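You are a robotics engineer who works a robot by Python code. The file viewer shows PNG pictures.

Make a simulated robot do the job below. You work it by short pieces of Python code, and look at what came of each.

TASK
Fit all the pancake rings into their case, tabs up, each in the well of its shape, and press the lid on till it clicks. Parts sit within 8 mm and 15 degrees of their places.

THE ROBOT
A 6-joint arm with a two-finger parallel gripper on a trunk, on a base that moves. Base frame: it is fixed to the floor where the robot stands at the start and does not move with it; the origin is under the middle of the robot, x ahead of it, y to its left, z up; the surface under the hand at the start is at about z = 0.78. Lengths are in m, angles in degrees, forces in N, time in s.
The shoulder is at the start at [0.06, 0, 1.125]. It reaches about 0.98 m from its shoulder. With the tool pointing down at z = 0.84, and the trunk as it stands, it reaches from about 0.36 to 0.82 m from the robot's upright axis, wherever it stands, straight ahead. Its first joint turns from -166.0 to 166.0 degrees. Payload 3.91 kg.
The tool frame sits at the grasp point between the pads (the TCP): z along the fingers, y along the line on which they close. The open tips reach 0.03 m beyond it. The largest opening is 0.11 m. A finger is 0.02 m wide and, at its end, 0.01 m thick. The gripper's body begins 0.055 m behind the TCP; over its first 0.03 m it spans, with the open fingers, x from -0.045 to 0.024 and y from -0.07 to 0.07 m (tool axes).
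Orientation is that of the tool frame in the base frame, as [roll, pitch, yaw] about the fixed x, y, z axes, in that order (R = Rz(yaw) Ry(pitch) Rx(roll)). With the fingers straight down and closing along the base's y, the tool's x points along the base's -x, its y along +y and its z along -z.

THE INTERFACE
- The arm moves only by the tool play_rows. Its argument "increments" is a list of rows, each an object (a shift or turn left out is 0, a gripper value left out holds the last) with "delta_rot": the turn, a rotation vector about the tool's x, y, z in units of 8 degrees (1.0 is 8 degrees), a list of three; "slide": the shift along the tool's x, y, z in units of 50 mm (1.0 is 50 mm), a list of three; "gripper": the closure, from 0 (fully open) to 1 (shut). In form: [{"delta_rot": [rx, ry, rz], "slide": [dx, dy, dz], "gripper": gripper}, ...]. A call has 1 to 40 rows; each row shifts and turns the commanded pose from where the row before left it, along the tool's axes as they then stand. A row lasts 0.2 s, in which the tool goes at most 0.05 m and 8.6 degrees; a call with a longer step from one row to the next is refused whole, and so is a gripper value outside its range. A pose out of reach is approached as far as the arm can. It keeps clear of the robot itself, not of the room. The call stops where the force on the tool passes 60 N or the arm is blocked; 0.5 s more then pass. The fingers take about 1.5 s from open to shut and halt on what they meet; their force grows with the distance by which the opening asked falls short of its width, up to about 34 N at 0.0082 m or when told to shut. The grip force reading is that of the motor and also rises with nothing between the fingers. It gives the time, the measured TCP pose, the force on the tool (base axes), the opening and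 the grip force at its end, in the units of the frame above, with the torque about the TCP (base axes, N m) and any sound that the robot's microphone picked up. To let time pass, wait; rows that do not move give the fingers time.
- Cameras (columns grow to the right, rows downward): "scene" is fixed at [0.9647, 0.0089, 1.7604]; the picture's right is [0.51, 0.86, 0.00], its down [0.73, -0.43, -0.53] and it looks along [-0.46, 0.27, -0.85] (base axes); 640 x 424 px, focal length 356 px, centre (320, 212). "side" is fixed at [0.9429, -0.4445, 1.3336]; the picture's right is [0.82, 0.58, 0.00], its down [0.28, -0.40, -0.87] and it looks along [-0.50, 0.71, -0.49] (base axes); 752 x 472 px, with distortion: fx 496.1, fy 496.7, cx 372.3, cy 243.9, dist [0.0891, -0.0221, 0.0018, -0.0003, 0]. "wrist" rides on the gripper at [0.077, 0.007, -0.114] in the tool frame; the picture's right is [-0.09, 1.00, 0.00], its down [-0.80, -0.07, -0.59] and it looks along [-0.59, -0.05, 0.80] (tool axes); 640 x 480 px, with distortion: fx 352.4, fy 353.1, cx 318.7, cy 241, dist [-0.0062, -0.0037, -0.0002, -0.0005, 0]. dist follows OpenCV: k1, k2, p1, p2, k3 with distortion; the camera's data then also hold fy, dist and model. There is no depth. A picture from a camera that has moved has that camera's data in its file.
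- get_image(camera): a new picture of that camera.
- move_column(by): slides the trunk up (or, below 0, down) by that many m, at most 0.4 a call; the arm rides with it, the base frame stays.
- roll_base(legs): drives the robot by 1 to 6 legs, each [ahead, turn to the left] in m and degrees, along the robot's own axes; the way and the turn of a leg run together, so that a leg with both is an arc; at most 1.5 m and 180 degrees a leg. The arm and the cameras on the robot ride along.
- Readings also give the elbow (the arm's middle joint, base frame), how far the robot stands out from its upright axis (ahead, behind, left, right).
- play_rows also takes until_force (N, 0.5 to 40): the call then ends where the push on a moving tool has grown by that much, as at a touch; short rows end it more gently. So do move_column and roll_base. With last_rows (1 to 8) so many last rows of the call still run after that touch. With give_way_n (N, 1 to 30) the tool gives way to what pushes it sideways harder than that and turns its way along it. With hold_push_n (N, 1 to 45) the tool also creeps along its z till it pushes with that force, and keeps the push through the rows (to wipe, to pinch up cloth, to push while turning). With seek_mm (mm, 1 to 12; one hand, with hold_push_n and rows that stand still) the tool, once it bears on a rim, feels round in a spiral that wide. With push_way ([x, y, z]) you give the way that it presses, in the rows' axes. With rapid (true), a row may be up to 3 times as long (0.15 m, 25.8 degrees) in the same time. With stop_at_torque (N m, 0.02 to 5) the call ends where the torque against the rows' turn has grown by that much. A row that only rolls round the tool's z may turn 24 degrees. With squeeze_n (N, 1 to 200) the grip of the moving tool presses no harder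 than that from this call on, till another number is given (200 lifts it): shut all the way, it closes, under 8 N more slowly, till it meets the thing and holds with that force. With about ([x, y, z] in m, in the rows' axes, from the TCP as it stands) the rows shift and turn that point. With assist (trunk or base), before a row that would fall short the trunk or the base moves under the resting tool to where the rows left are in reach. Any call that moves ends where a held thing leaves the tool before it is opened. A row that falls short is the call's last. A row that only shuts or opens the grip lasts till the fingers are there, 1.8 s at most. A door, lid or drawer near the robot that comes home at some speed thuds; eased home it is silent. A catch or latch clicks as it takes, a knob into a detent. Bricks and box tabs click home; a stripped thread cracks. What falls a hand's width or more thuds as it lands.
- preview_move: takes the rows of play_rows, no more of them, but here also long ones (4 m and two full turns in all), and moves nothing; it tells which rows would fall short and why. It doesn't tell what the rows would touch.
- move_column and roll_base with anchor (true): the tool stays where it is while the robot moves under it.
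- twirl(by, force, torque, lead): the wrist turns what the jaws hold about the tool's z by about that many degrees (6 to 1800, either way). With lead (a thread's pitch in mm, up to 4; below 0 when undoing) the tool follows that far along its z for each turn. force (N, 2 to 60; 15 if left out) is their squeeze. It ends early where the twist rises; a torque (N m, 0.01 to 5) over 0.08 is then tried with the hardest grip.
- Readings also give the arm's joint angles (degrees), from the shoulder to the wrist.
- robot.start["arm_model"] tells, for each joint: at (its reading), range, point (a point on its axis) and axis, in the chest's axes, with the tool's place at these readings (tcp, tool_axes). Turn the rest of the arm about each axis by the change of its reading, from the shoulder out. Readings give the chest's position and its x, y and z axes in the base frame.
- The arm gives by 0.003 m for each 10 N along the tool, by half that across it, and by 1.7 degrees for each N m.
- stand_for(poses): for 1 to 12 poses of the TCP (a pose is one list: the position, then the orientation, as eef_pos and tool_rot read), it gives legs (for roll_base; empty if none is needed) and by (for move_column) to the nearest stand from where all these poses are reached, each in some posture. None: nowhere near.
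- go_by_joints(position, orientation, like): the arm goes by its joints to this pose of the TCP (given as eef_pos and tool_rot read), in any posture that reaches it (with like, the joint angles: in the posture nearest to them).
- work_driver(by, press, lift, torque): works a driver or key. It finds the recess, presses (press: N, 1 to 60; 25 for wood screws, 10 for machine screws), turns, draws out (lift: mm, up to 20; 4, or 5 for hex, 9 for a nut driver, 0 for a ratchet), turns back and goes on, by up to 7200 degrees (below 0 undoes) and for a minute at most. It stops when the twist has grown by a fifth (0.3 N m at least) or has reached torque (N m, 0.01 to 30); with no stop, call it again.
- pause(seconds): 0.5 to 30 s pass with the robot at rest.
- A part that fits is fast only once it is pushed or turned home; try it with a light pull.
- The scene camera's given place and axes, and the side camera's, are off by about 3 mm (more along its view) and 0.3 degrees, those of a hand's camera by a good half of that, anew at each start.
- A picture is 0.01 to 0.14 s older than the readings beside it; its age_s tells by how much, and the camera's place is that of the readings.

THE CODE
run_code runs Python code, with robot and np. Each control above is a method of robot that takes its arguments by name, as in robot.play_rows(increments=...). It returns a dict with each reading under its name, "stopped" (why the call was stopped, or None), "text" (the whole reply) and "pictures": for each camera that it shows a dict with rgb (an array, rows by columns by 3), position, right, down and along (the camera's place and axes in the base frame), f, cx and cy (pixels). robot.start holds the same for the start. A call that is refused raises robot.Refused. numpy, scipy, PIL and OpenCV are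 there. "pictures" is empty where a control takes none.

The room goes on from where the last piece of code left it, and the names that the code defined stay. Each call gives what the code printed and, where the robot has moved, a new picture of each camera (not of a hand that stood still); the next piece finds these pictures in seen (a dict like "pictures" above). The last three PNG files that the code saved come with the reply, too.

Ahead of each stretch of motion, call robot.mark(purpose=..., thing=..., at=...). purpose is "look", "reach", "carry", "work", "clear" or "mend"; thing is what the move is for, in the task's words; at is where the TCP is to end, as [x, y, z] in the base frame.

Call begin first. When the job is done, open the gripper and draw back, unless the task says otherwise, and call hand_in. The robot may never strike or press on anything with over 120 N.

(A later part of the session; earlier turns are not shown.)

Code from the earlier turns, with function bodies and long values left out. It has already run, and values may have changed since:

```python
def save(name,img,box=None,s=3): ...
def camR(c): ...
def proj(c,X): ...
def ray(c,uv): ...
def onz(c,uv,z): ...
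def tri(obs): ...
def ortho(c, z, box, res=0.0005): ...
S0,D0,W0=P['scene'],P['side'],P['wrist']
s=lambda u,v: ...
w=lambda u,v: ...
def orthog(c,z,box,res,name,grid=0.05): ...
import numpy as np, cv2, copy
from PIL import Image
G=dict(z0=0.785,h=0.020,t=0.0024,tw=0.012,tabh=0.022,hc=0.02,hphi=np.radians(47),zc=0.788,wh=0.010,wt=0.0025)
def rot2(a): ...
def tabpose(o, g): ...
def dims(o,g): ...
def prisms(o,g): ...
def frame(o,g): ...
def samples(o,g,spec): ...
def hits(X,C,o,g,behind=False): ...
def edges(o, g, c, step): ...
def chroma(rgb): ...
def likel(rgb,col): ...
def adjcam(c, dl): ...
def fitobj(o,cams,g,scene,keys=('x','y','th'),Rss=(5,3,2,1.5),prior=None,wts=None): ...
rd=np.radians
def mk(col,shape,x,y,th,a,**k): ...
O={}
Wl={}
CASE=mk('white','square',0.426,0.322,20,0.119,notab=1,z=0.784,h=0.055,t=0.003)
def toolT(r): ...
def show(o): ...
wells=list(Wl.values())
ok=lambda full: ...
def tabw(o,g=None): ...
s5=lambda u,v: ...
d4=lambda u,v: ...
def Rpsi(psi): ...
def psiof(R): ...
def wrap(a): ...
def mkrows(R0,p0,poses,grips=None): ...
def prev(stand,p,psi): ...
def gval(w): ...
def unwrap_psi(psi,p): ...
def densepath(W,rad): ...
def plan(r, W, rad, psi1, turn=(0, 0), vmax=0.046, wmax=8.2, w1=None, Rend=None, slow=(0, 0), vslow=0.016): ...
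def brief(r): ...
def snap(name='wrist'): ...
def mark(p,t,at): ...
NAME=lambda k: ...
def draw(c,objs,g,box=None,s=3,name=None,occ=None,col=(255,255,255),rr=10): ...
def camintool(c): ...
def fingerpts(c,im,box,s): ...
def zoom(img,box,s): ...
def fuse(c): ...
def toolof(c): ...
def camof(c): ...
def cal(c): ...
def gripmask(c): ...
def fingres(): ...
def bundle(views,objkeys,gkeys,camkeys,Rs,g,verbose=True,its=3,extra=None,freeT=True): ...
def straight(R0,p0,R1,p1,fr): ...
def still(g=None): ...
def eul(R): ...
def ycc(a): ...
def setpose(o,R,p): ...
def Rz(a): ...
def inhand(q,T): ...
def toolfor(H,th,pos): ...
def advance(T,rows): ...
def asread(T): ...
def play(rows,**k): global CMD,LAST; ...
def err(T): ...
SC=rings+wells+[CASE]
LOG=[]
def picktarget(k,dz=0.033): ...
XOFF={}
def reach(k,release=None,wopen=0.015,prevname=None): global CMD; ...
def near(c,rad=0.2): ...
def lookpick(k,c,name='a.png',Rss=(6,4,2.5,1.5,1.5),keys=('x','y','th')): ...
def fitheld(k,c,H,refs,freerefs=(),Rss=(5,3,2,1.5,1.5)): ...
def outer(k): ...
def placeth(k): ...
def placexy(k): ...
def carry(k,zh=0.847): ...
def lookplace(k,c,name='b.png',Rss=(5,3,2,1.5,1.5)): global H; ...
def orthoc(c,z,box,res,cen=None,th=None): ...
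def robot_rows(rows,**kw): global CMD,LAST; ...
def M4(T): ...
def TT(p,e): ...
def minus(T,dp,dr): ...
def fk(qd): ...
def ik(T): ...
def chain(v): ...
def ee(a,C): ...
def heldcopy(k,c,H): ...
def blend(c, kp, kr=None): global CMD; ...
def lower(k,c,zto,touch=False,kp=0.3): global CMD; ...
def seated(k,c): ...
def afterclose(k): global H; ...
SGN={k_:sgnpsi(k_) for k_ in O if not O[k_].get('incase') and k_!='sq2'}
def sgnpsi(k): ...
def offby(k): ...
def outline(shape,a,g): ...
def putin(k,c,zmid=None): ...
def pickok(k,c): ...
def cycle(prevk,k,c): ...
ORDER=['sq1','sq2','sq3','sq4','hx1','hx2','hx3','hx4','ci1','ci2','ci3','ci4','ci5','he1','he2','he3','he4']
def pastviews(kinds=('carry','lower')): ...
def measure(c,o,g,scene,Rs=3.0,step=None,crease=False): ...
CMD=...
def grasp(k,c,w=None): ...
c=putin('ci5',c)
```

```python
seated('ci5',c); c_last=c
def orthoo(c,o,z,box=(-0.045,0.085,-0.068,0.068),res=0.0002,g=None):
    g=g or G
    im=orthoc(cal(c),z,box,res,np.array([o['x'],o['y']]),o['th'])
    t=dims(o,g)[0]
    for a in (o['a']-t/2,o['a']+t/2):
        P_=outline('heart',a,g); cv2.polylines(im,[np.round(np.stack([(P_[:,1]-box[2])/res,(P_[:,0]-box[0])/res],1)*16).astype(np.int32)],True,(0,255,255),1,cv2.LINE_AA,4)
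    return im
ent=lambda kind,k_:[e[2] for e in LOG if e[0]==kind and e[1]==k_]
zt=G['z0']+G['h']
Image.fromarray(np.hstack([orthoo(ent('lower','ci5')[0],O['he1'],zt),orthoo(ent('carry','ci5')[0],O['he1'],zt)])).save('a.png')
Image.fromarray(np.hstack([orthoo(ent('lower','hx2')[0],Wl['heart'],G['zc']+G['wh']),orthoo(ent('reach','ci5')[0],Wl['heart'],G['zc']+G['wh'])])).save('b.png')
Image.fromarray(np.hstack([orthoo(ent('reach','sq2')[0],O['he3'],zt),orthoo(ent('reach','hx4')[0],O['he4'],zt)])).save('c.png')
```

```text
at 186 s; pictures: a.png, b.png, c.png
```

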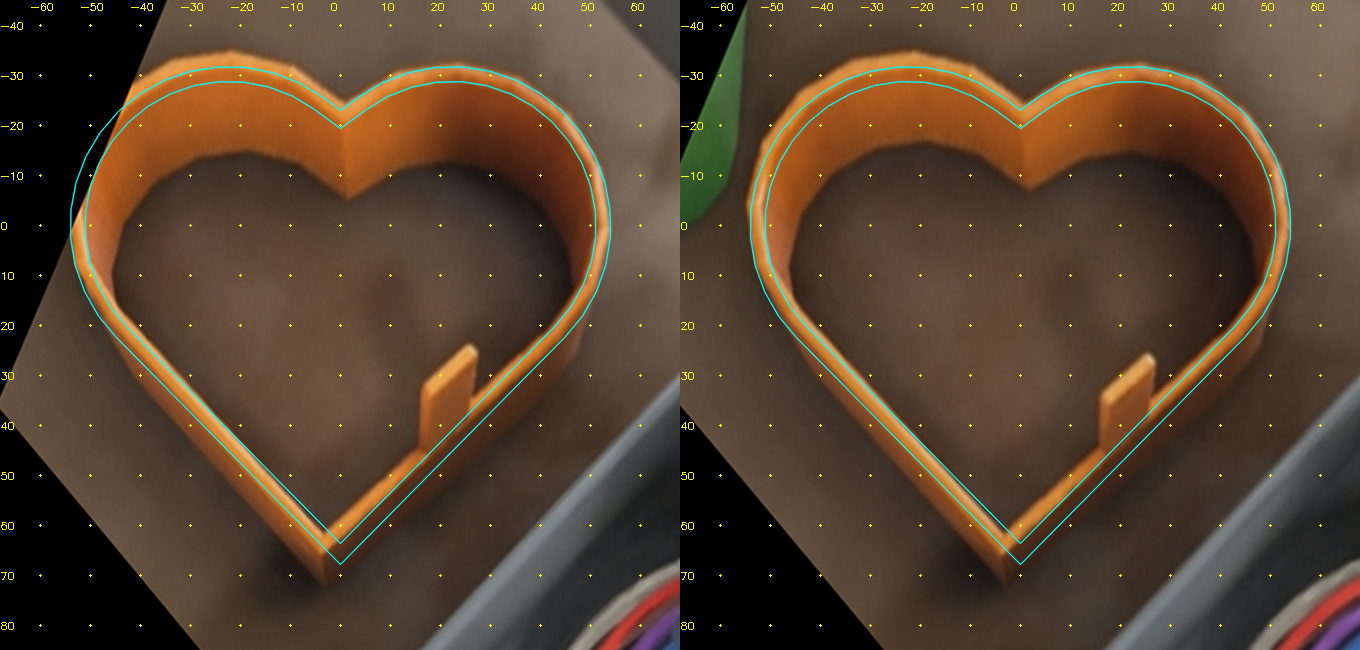

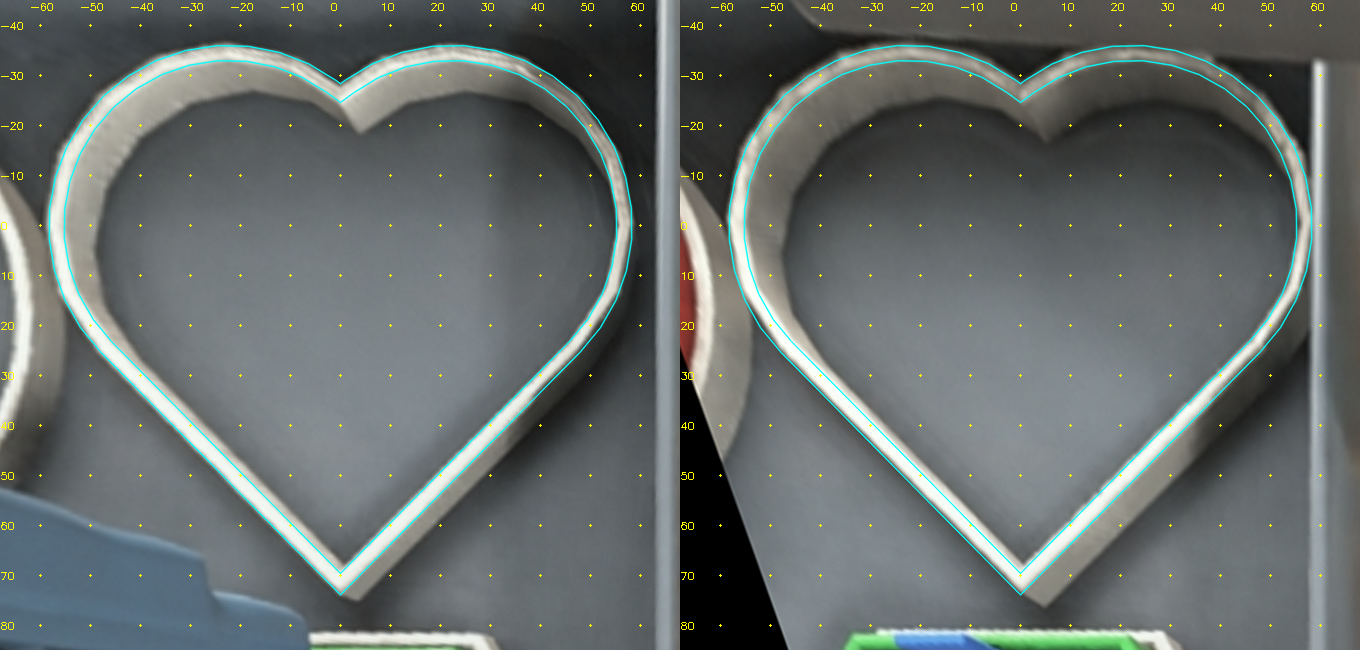

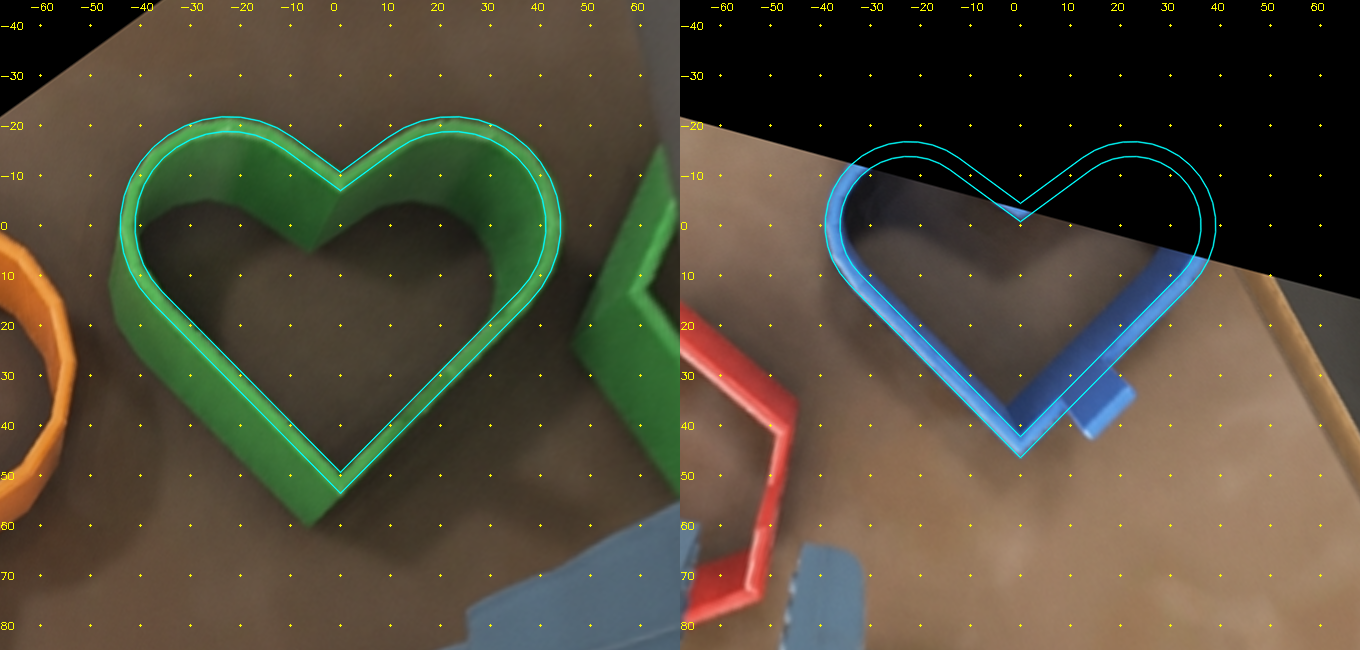

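```python
_outline2=outline
def outline(shape,a,g):
    if shape!='heart': return _outline2(shape,a,g)
    c=g['hc']; an=np.radians(np.r_[45,56.25+22.5*np.arange(8)]); N=np.stack([np.cos(an),np.sin(an)],1)
    dd=np.r_[a,np.full(8,a-0.0192*c*2**.5)]+N[:,1]*c
    V=[np.linalg.solve(N[i:i+2],dd[i:i+2]) for i in range(8)]
    V=np.array(V)
    return np.vstack([[[dd[0]/N[0,0],0]],V,[[dd[8]/N[8,0],0]],V[::-1]*[1,-1]])
G['hphi']=rd(45)
o=O['he1']; o['th']-=rd(2.7); o['x'],o['y']=np.array([o['x'],o['y']])+rot2(o['th'])@[-0.0013,0.0]
hearts=[O['he%d'%i] for i in(1,2,3,4)]
pv=pastviews(); hv=[]
for v_,objs,sc_ in pv: hv.append((v_,objs+hearts,sc_+hearts))
for e in LOG:
    if e[0]=='reach':
        pl=[O[j] for j in ORDER[:ORDER.index(e[1])]]; hv.append((e[2],hearts+wells+pl,hearts+wells+pl+[CASE]))
def nvis(v_,o,sc_):
    m=measure(cal(v_),o,G,sc_,3); return 0 if m is None else len(m['w'])
hv=[(v_,objs,sc_) for v_,objs,sc_ in hv if max(nvis(v_,o,sc_) for o in hearts+[Wl['heart']])>150]; print(len(hv))
hv+=[(c_,hearts,hearts+[CASE]) for c_ in (S0,D0)]
okk=[(o,['x','y','th','a','s']) for o in hearts]+[(Wl['heart'],['x','y','th','a'])]
for Rs in(4,2.5,1.5,1.5): bundle(hv,okk,['hc'],[],Rs,G,its=2)
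print(show(G))
for o in hearts+[Wl['heart']]: print(show(o))
Image.fromarray(np.hstack([orthoo(ent('carry','ci5')[0],O['he1'],zt),orthoo(ent('lower','hx2')[0],Wl['heart'],G['zc']+G['wh'])])).save('a.png')
```

```text
17
4 {'wrist': (20017, 0.28), 'scene': (256, 0.15), 'side': (225, 0.16)}
2.5 {'wrist': (19993, 0.24), 'scene': (257, 0.13), 'side': (222, 0.13)}
1.5 {'wrist': (19161, 0.22), 'scene': (250, 0.12), 'side': (217, 0.13)}
1.5 {'wrist': (19115, 0.21), 'scene': (250, 0.12), 'side': (217, 0.13)}
z0=0.7906 h=0.0188 t=0.0030 tw=0.0118 tabh=0.0188 hc=0.0226 hphi=45.0 zc=0.7960 wh=0.0087 wt=0.0030 he=216.3 pad=0.0006
col=orange x=0.4332 y=0.5388 th=-120.7 a=0.0305 side=1 s=0.0292
col=yellow x=0.2471 y=0.6019 th=-53.3 a=0.0253 side=1 s=0.0308
col=green x=0.3670 y=0.6266 th=13.4 a=0.0204 side=1 s=0.0301
col=blue x=0.4378 y=0.0152 th=80.1 a=0.0153 side=1 s=0.0293
col=white x=0.5141 y=0.2939 th=199.4 a=0.0346
at 186 s; pictures: a.png
```

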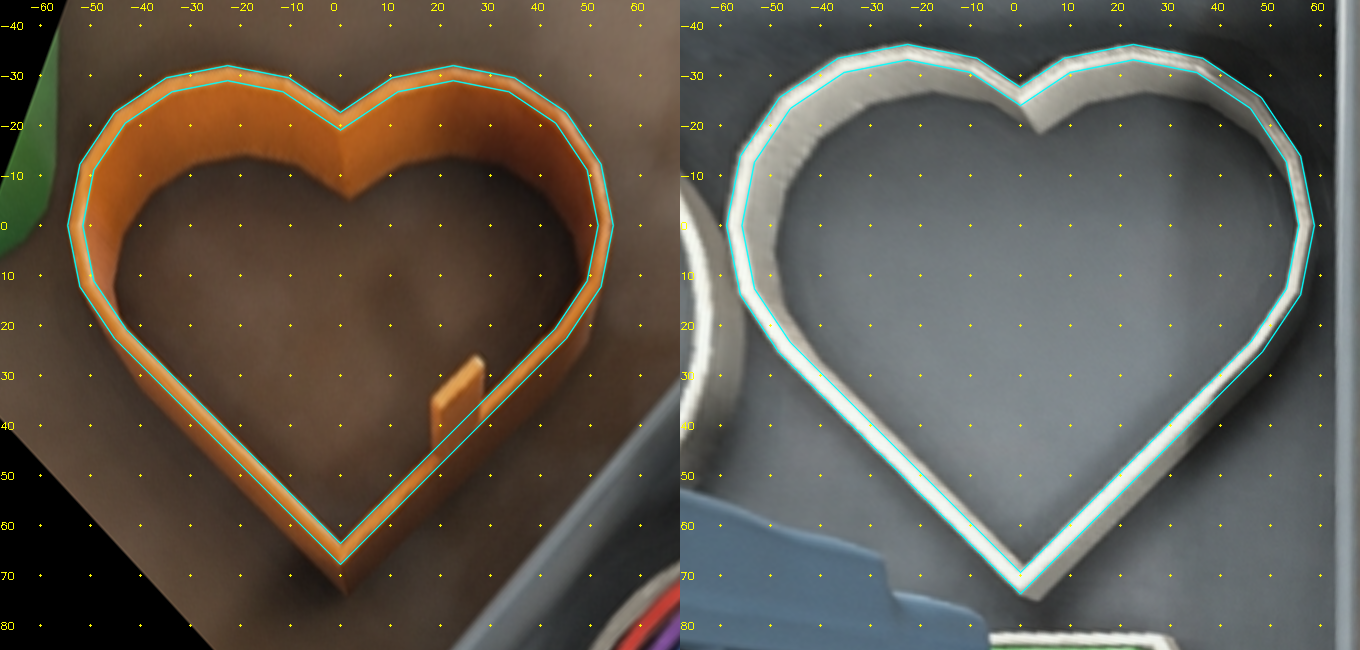

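```python
SGN['he1']=rd(-90); SGN['he2']=SGN['he3']=rd(180); SGN['he4']=0.
for k_ in('he2','he3','he4'): O[k_]['s']=0.0295
c=reach('he1',release=0.009,prevname=NAME('ci5')); lookpick('he1',c,'c.png')
assert pickok('he1',c)
c=grasp('he1',c,0.012); c=carry('he1'); lookplace('he1',c,None); assert offby('he1')<0.005
r,c=lower('he1',c,G['zc']+G['wh']+0.005,kp=0.35); lookplace('he1',c,'a.png',Rss=(4,2.5,1.5,1.5))
def direct(k,c):
    q=dict(outer(k)); sc2=[q]+[x for x in SC if x is not outer(k)]; res=fitobj(q,[cal(c)],G,sc2,keys=('x','y'),Rss=(3,2,1.5))
    print('direct',res,'ring-ref',np.round([(O[k]['x']-q['x'])*1e3,(O[k]['y']-q['y'])*1e3],1))
direct('he1',c)
```

```text
t 186.5 pos [0.4514, 0.4193, 0.8476] rot [179.9, 0.2, -163.7] F [0.6, -0.3, 0.6] w 0.0091 gf 0.1 stopped None J7 11.5 []
t 188.3 pos [0.432, 0.4928, 0.8755] rot [-179.7, 0.2, -165.6] F [0.0, -0.4, 0.5] w 0.0153 gf 0.1 stopped None J7 22.3 []
err mm [0.1 1.8 0. ] deg [-0.33 -0.27 -0.02]
fit n 437 / 438 med 0.25 neighbours 4
he1 col=orange x=0.4328 y=0.5391 th=-120.7 a=0.0305 side=1 s=0.0292 moved [-0.3  0.3 -0. ] dT [-0.      0.      0.0002  0.0011  0.0001 -0.    ]
tab in tool [ 1.  -1.  66.8] yaw err 0.0 tool [-179.68    0.19 -165.73]
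t 190.0 pos [0.4314, 0.4913, 0.8422] rot [179.9, -0.2, -165.7] F [0.5, -1.5, 0.1] w 0.0018 gf 33.7 stopped None J7 21.2 []
err mm [-0.8  0.3 -0.2] deg [ 0.05  0.22 -0.01] tab in tool [-0.4 -0.3 32.8] tool [ 179.9    -0.2  -165.73] dT [ 0.     -0.      0.0005  0.0002 -0.      0.    ]
t 192.6 pos [0.4795, 0.2565, 0.8982] rot [-180.0, 0.2, 154.5] F [0.5, 0.0, 0.0] w 0.0016 gf 33.5 stopped None J7 33.9 []
err mm [-2.5 -1.8  0.2] deg [-0.27 -0.26  0.01]
ref n (282, 471, np.float64(0.27)) moved [0. 0. 0.] | held n 310 367 0.13 slip [-0.1  0.1  0.1] [-0.1  0.1  0. ]
he1 col=orange x=0.5115 y=0.2921 th=-160.5 a=0.0305 side=1 s=0.0292 rx=0.2 ry=0.1 z=0.8469
ring-ref mm [-2.6 -1.8] ref-well [0. 0.] dth 0.1 dT [-0.0004  0.0002 -0.0001 -0.0005  0.0007  0.0017] err mm [-2.9 -1.7  0.1] deg [-0.3  -0.22  0.11]
shift [  0.9   0.6 -37.2]
t 194.7 pos [0.4804, 0.259, 0.8622] rot [-180.0, 0.2, 154.5] F [-0.4, -0.1, 0.3] w 0.0016 rows 9 stopped 
ref n (232, 428, np.float64(0.46)) moved [0. 0. 0.] | held n 362 366 0.18 slip [-0.   0.1 -0. ] [-0.2 -0.  -0.1]
he1 col=orange x=0.5134 y=0.2946 th=-160.4 a=0.0305 side=1 s=0.0292 rx=0.1 ry=0.3 z=0.8119
ring-ref mm [-0.7  0.7] ref-well [0. 0.] dth 0.2 dT [ 0.0002  0.0004  0.0005 -0.0002  0.0003  0.0024] err mm [-0.8  0.7  2.2] deg [-0.19 -0.21  0.12]
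direct {'n': 228, 'nall': 436, 'rms': 0.49} ring-ref [-0.5  0.6]
at 195 s; pictures: scene, wrist, side, c.png, a.png
```

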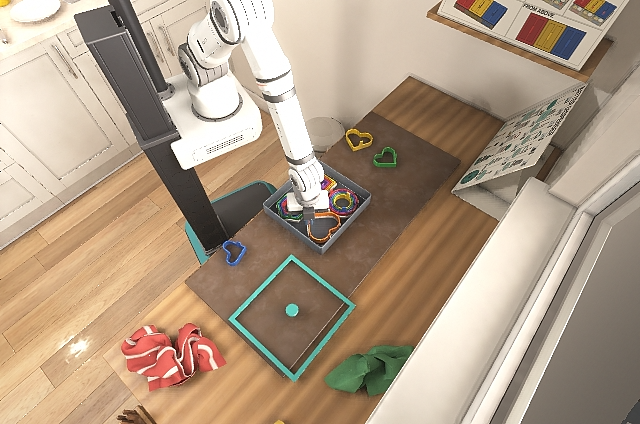

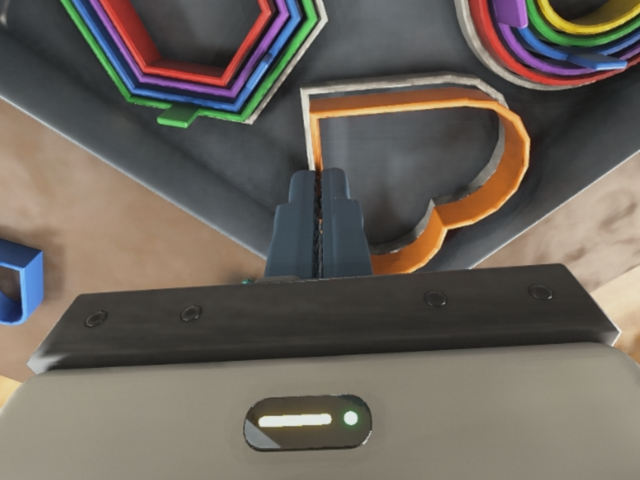

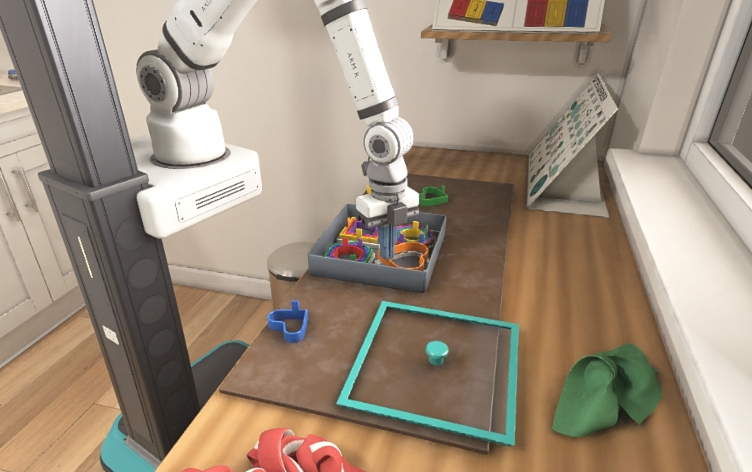

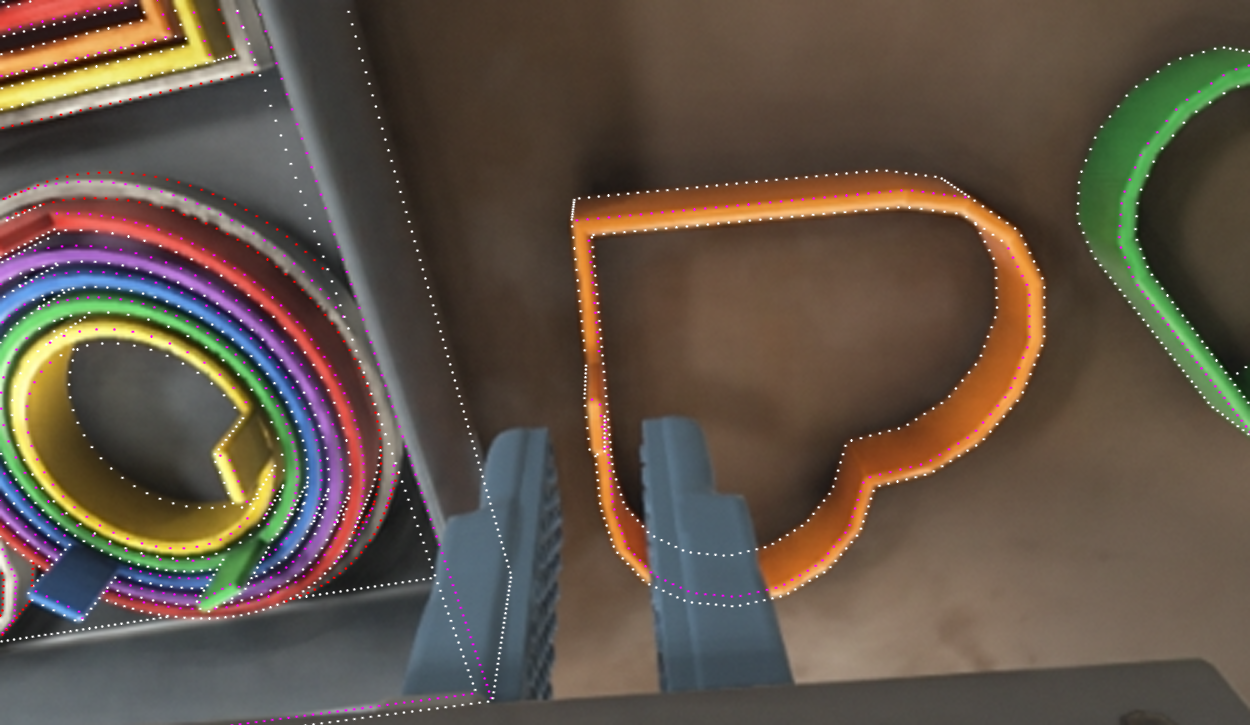

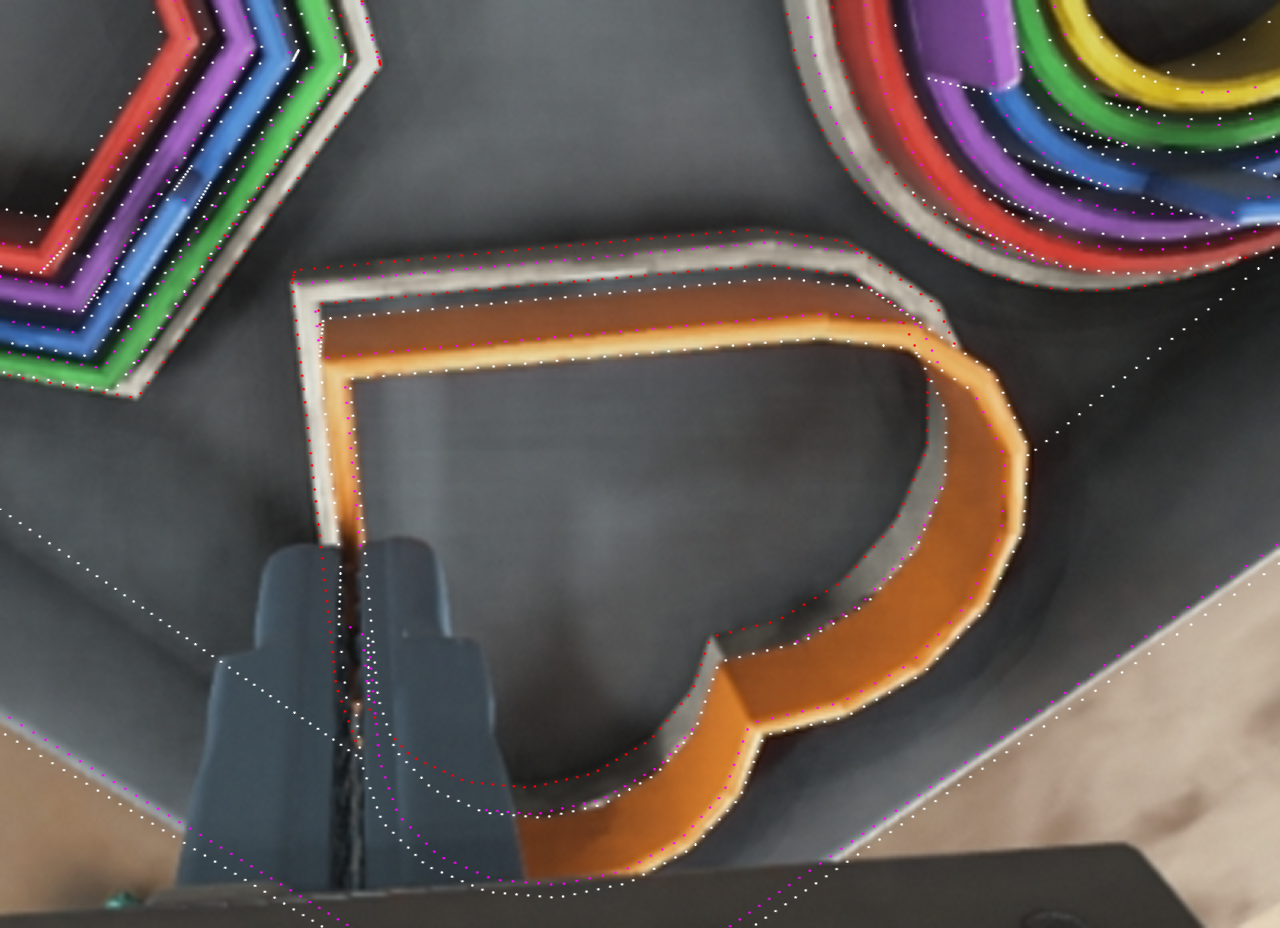

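```python
r,c=lower('he1',c,G['zc'],touch=True,kp=0.45); lookplace('he1',c,Rss=(3,2,1.5)); direct('he1',c)
```

```text
shift [  0.2  -0.3 -14.6]
t 196.8 pos [0.4816, 0.2572, 0.847] rot [179.9, 0.1, 154.5] F [0.0, 0.4, 1.2] w 0.0016 rows 7 stopped stopped in row 7: the force on the tool 
ref n (218, 313, np.float64(0.58)) moved [0. 0. 0.] | held n 295 297 0.16 slip [-0.1 -0.1  0.1] [-0.  -0.1  0.1]
he1 col=orange x=0.5145 y=0.2933 th=-160.5 a=0.0305 side=1 s=0.0292 rx=0.0 ry=0.4 z=0.7966
ring-ref mm [ 0.4 -0.6] ref-well [0. 0.] dth 0.11 dT [ 0.0005  0.0004  0.0005 -0.0003  0.0001  0.002 ] err mm [ 0.4 -0.6  0.5] deg [-0.02 -0.13  0.18]
direct {'n': 203, 'nall': 313, 'rms': 0.66} ring-ref [ 0.6 -0.6]
at 197 s; pictures: scene, wrist, side, b.png
```

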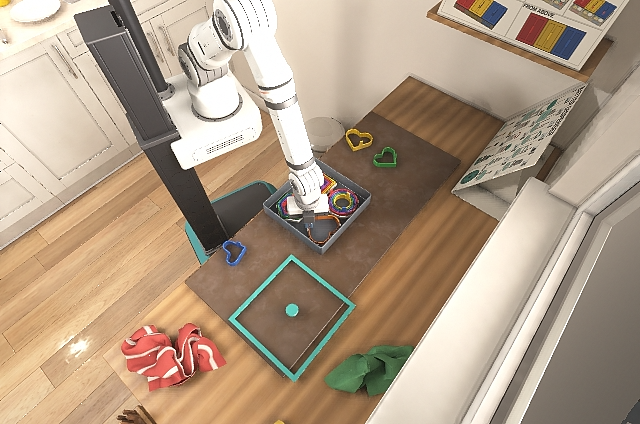

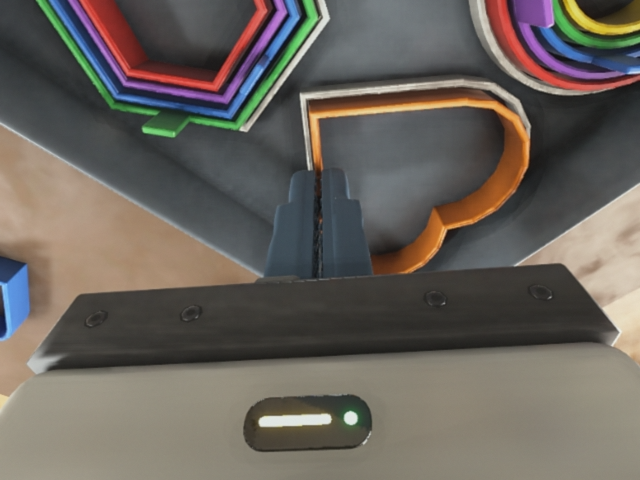

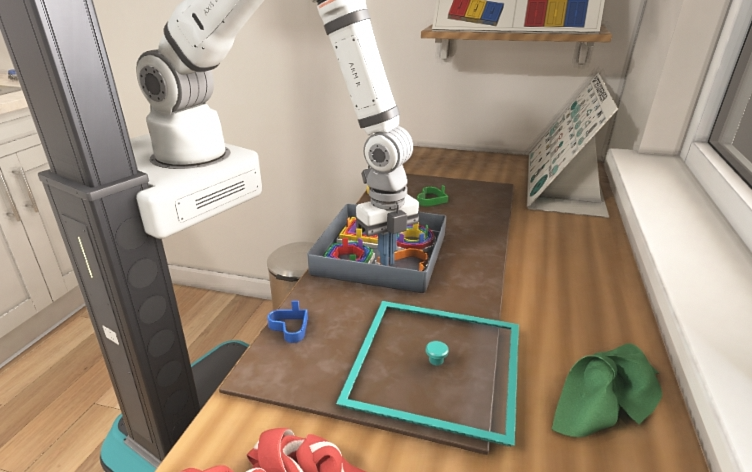

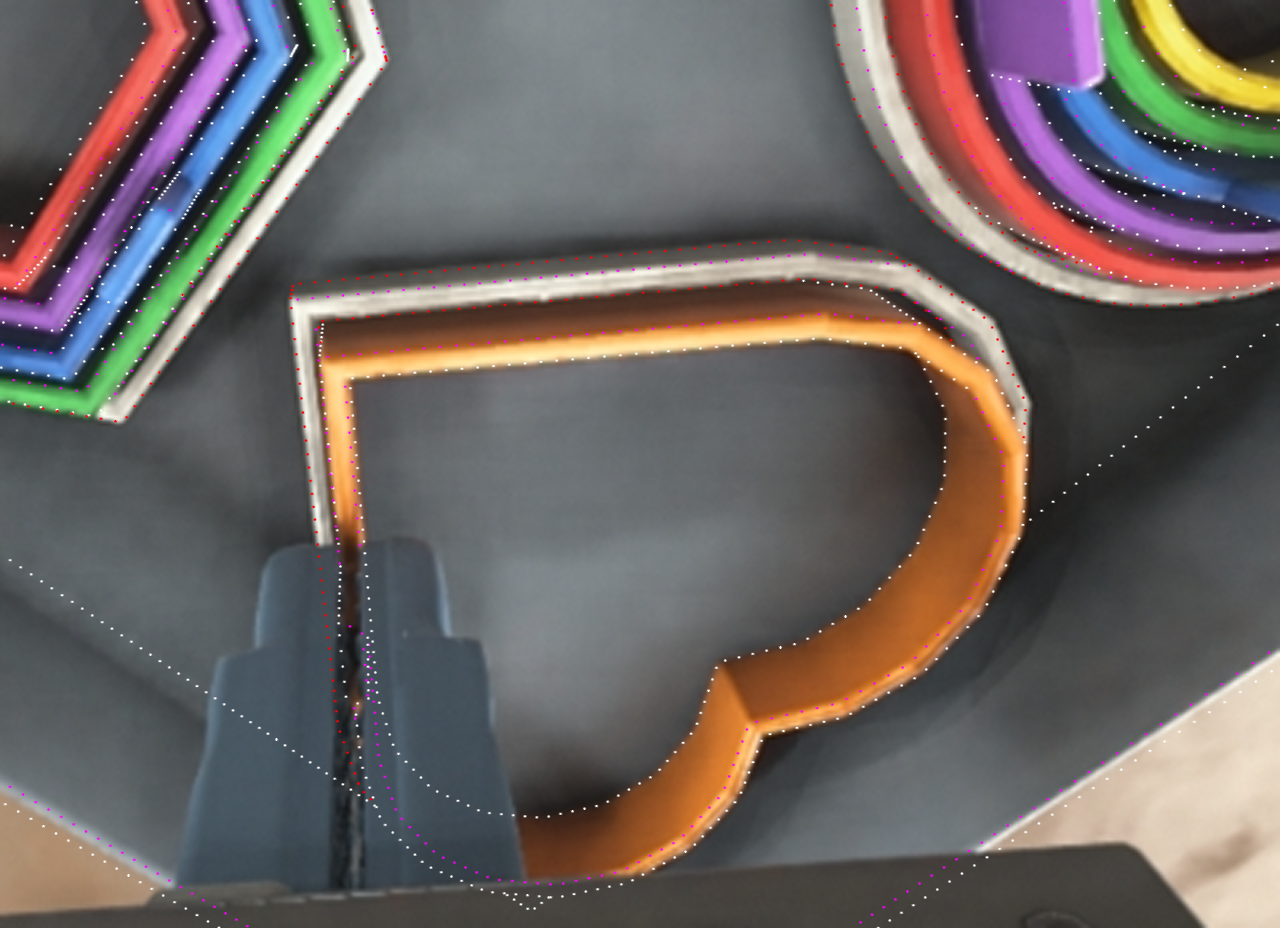

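```python
seated('he1',c)
XOFF.update(he2=-0.008,he3=-0.008,he4=0.008)
s_=open('/workdir/fitlib11.py').read(); s_=s_[s_.index('def lookpick'):s_.index('def fitheld')].replace("q.get('well'): continue","q.get('well') or q.get('incase'): continue"); exec(s_)
c=reach('he2',release=0.009,wopen=0.022,prevname=NAME('he1')); lookpick('he2',c,'c.png',keys=('x','y','th','s'))
draw(cal(c),SC,G,(260,140,380,250),10,'a.png');
```

```text
t 197.5 pos [0.4816, 0.2572, 0.8468] rot [179.9, 0.1, 154.5] F [0.5, 0.0, 0.5] w 0.0093 gf 0.0 stopped None J7 33.8 []
t 200.6 pos [0.2823, 0.5824, 0.8753] rot [-179.9, 0.2, 171.4] F [0.1, 0.0, 0.1] w 0.0222 gf 0.2 stopped None J7 64.6 []
err mm [ 4.1 -0.9 -0.4] deg [-0.17 -0.17 -0.33]
fit n 378 / 379 med 0.17 neighbours 0
he2 col=yellow x=0.2465 y=0.6014 th=-53.9 a=0.0253 side=1 s=0.0293 moved [-0.6 -0.5 -0.5] dT [ 0.     -0.     -0.0007 -0.     -0.     -0.    ]
tab in tool [-3.  -0.3 65.5] yaw err -0.2 tool [-179.86    0.19  171.36]
at 201 s; pictures: scene, wrist, side, c.png, a.png
```

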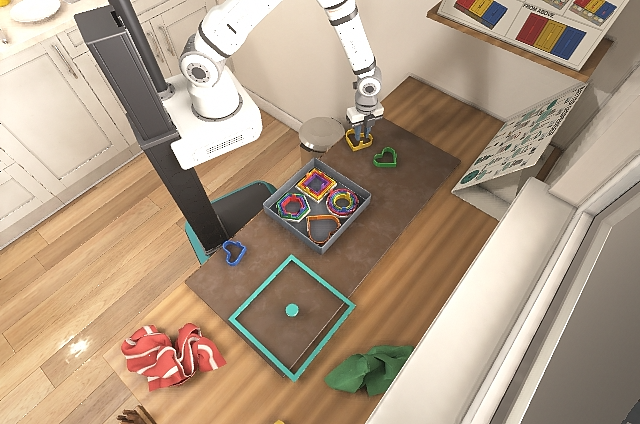

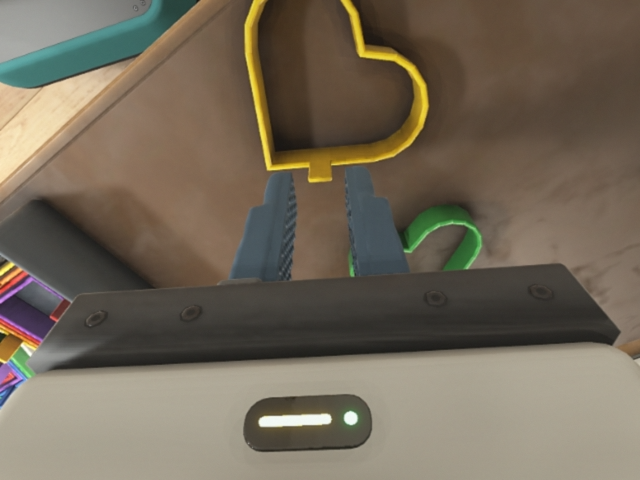

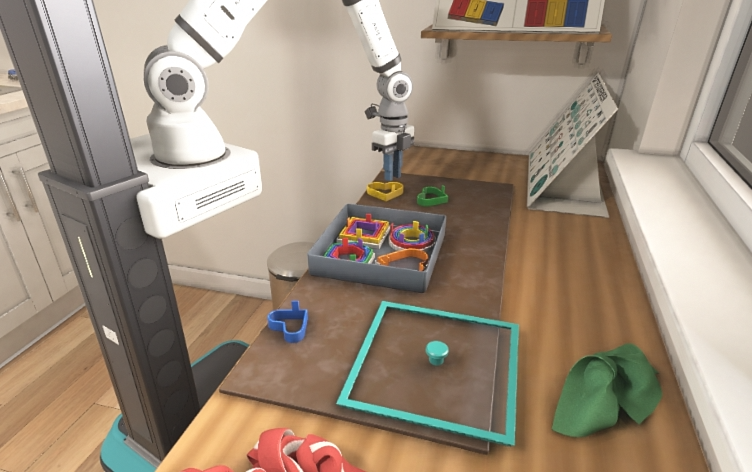

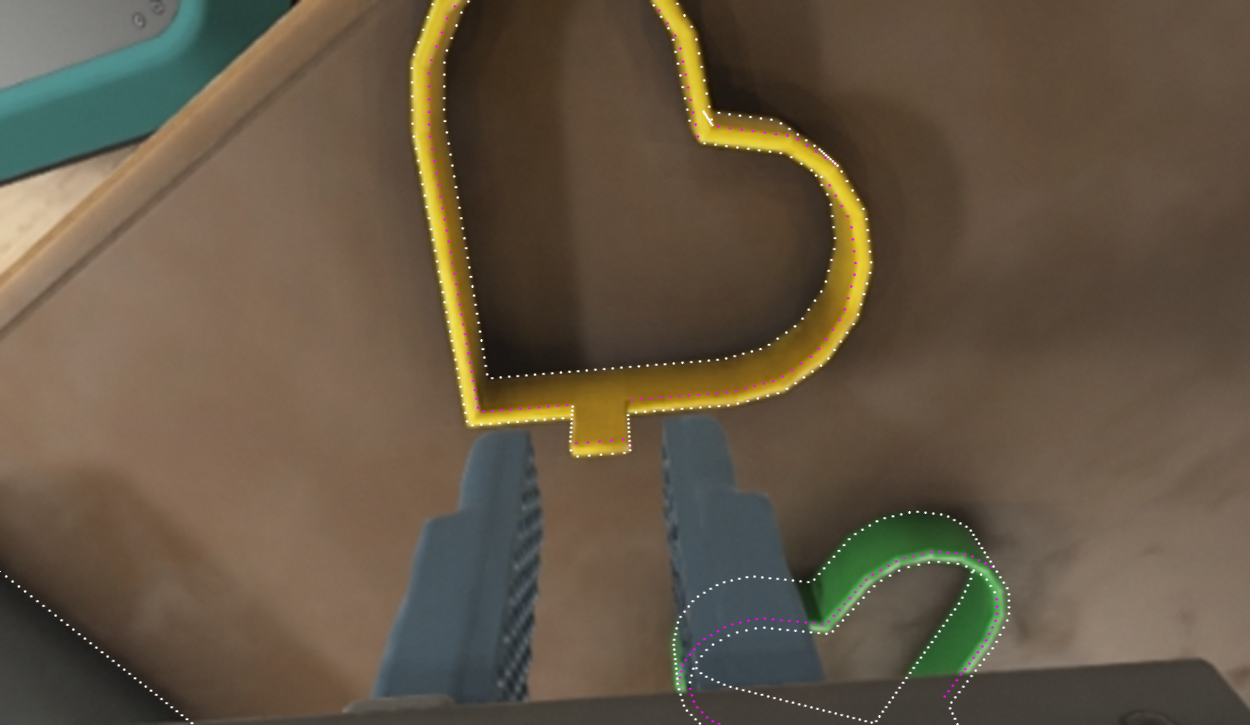

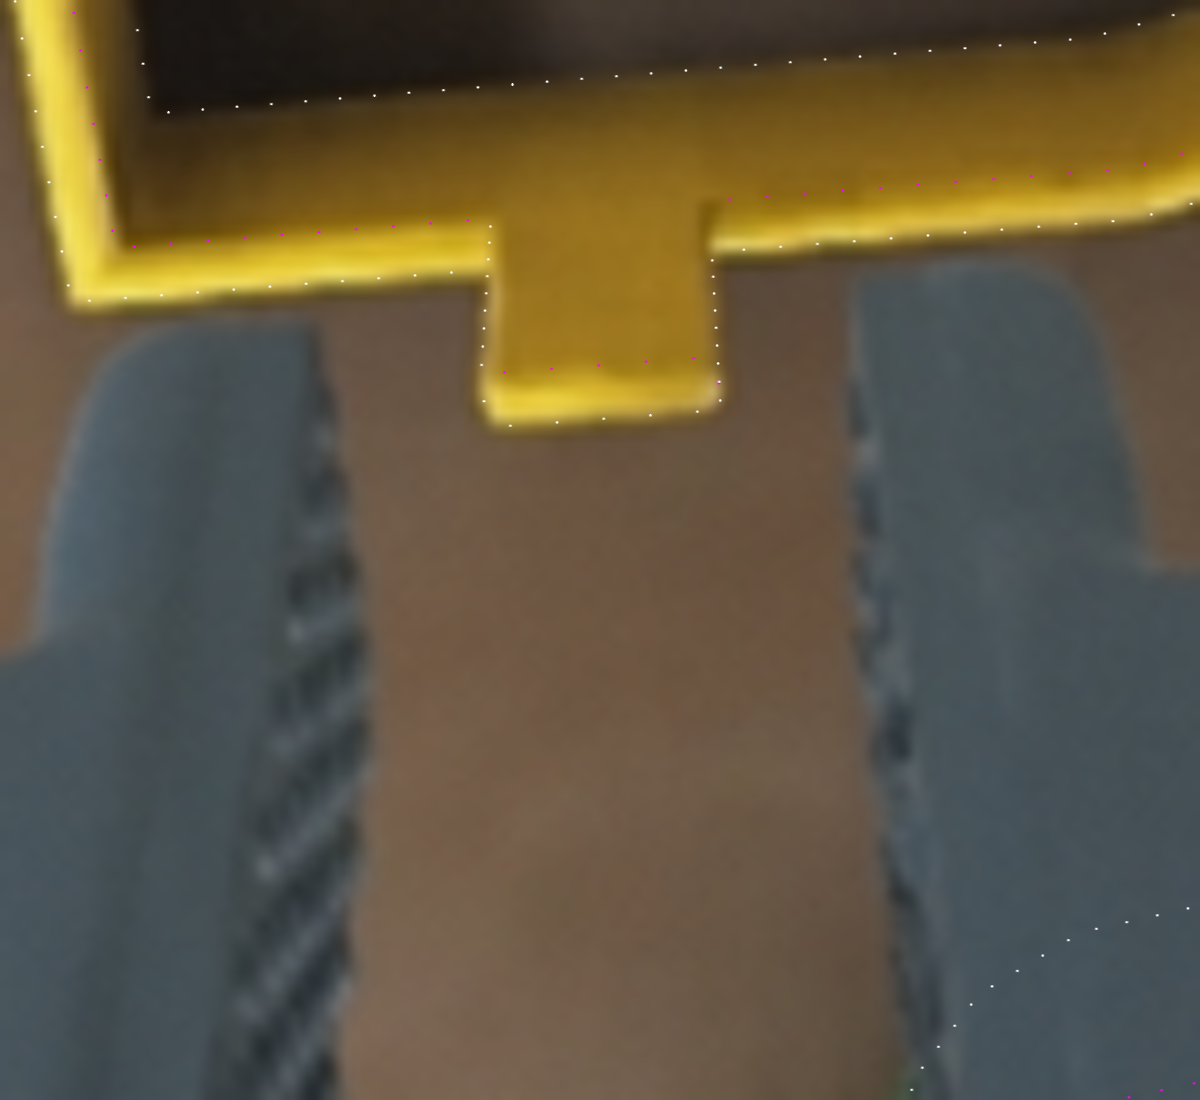

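```python
def around(k,c,kp=0.45):
    blend(c,kp,0.25); Rt,pt=picktarget(k)
    play(mkrows(*CMD,straight(*CMD,Rt,pt,[(.7,.25),(1,.6),(1,.85),(1,.96),(1,1)])))
    c=snap(); cal(c); lookpick(k,c,None,Rss=(5,3,2,1.5)); print(err(toolof(c)))
    im=draw(cal(c),SC,G,(260,140,380,250),10); fingerpts(cal(c),im,(260,140),10); Image.fromarray(im).save('a.png'); return c
c=around('he2',c)
```

```text
t 201.9 pos [0.2754, 0.5836, 0.8438] rot [-179.9, 0.2, 171.3] F [-0.1, 0.2, -0.4] w 0.0222 gf 0.1 stopped None J7 65.2 []
fit n 360 / 362 med 0.24 neighbours 0
he2 col=yellow x=0.2454 y=0.6025 th=-53.8 a=0.0253 side=1 s=0.0293 moved [-1.1  1.1  0. ] dT [ 0.     -0.     -0.0011 -0.0001 -0.0001 -0.    ]
tab in tool [-8.3  1.2 33.1] yaw err -0.1 tool [-179.88    0.2   171.27]
err mm [-1.6  0.1  0.1] deg [-0.15 -0.18  0.13]
at 202 s; pictures: scene, wrist, side, a.png
```

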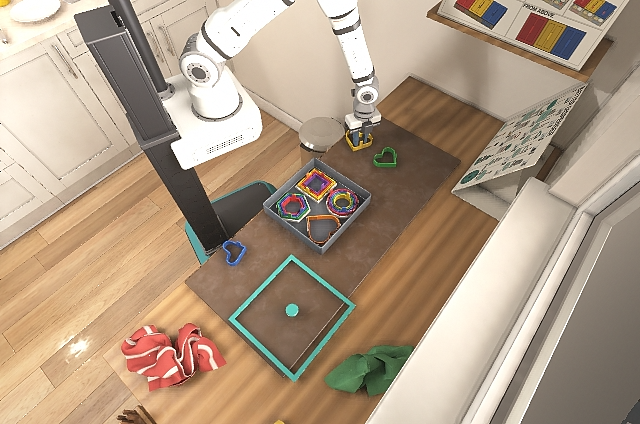

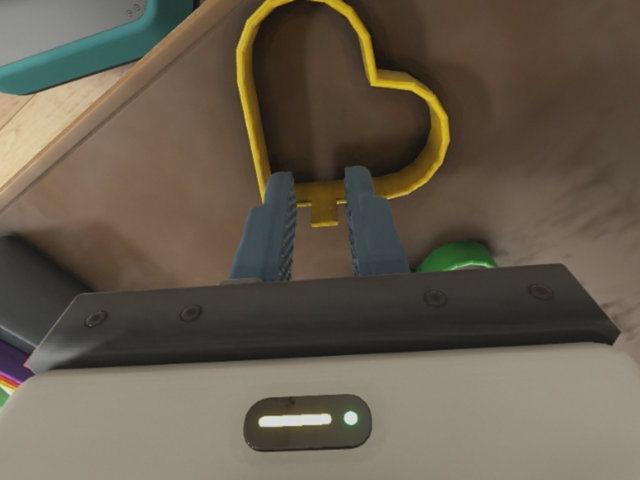

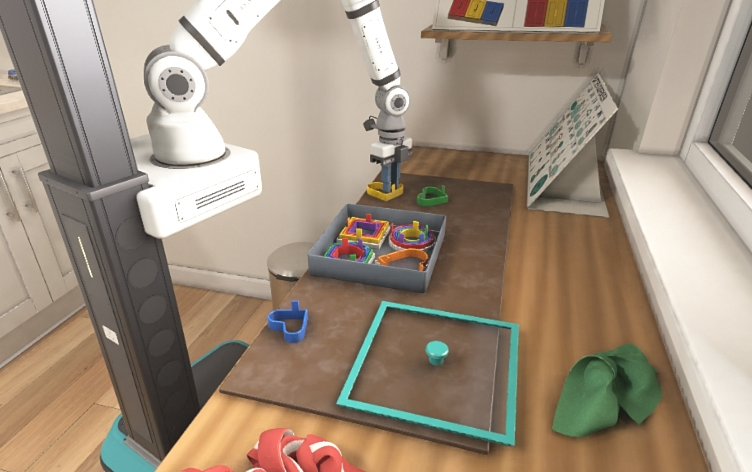

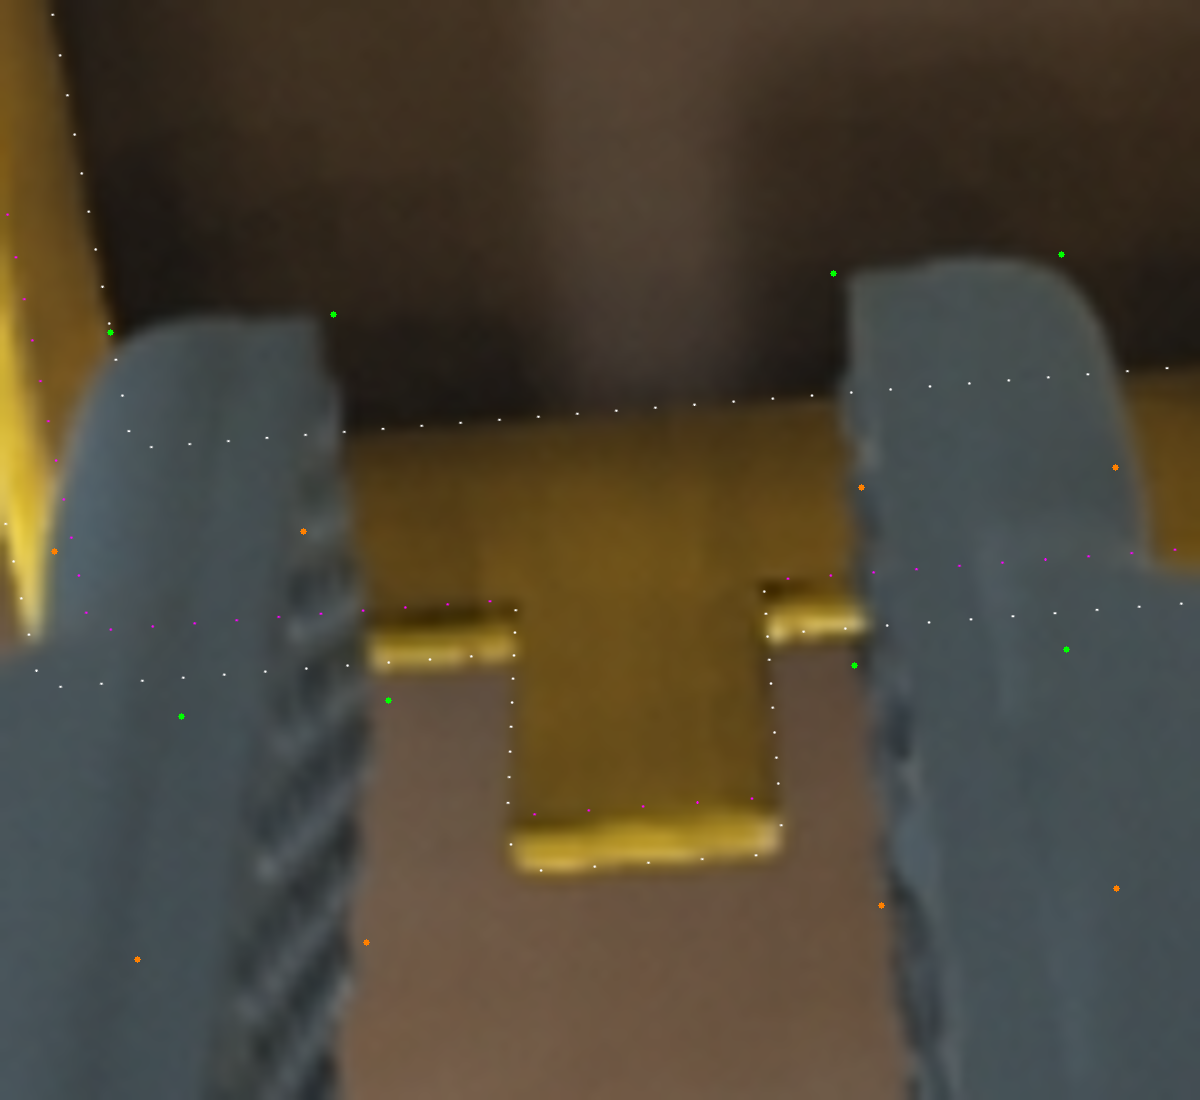

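```python
r=play([still(1)],squeeze_n=15)
c=afterclose('he2')
im=draw(cal(c),SC,G,(220,0,480,260),4.5); fingerpts(cal(c),im,(220,0),4.5); Image.fromarray(im).save('a.png'); print(show(O['he2']))
```

```text
t 203.1 pos [0.2756, 0.584, 0.8443] rot [179.9, -0.4, 171.3] F [0.3, -1.0, 0.5] w 0.0114 gf 12.9 stopped None J7 63.7 []
err mm [-1.   0.3  0.4] deg [0.09 0.36 0.17] tab in tool [-8.5 -0.1 33.3] tool [179.97  -0.37 171.31] dT [-0.     -0.     -0.0006 -0.0001 -0.0001 -0.    ]
col=yellow x=0.2459 y=0.6020 th=-54.3 a=0.0253 side=1 s=0.0293
at 203 s; pictures: scene, wrist, side, a.png
```

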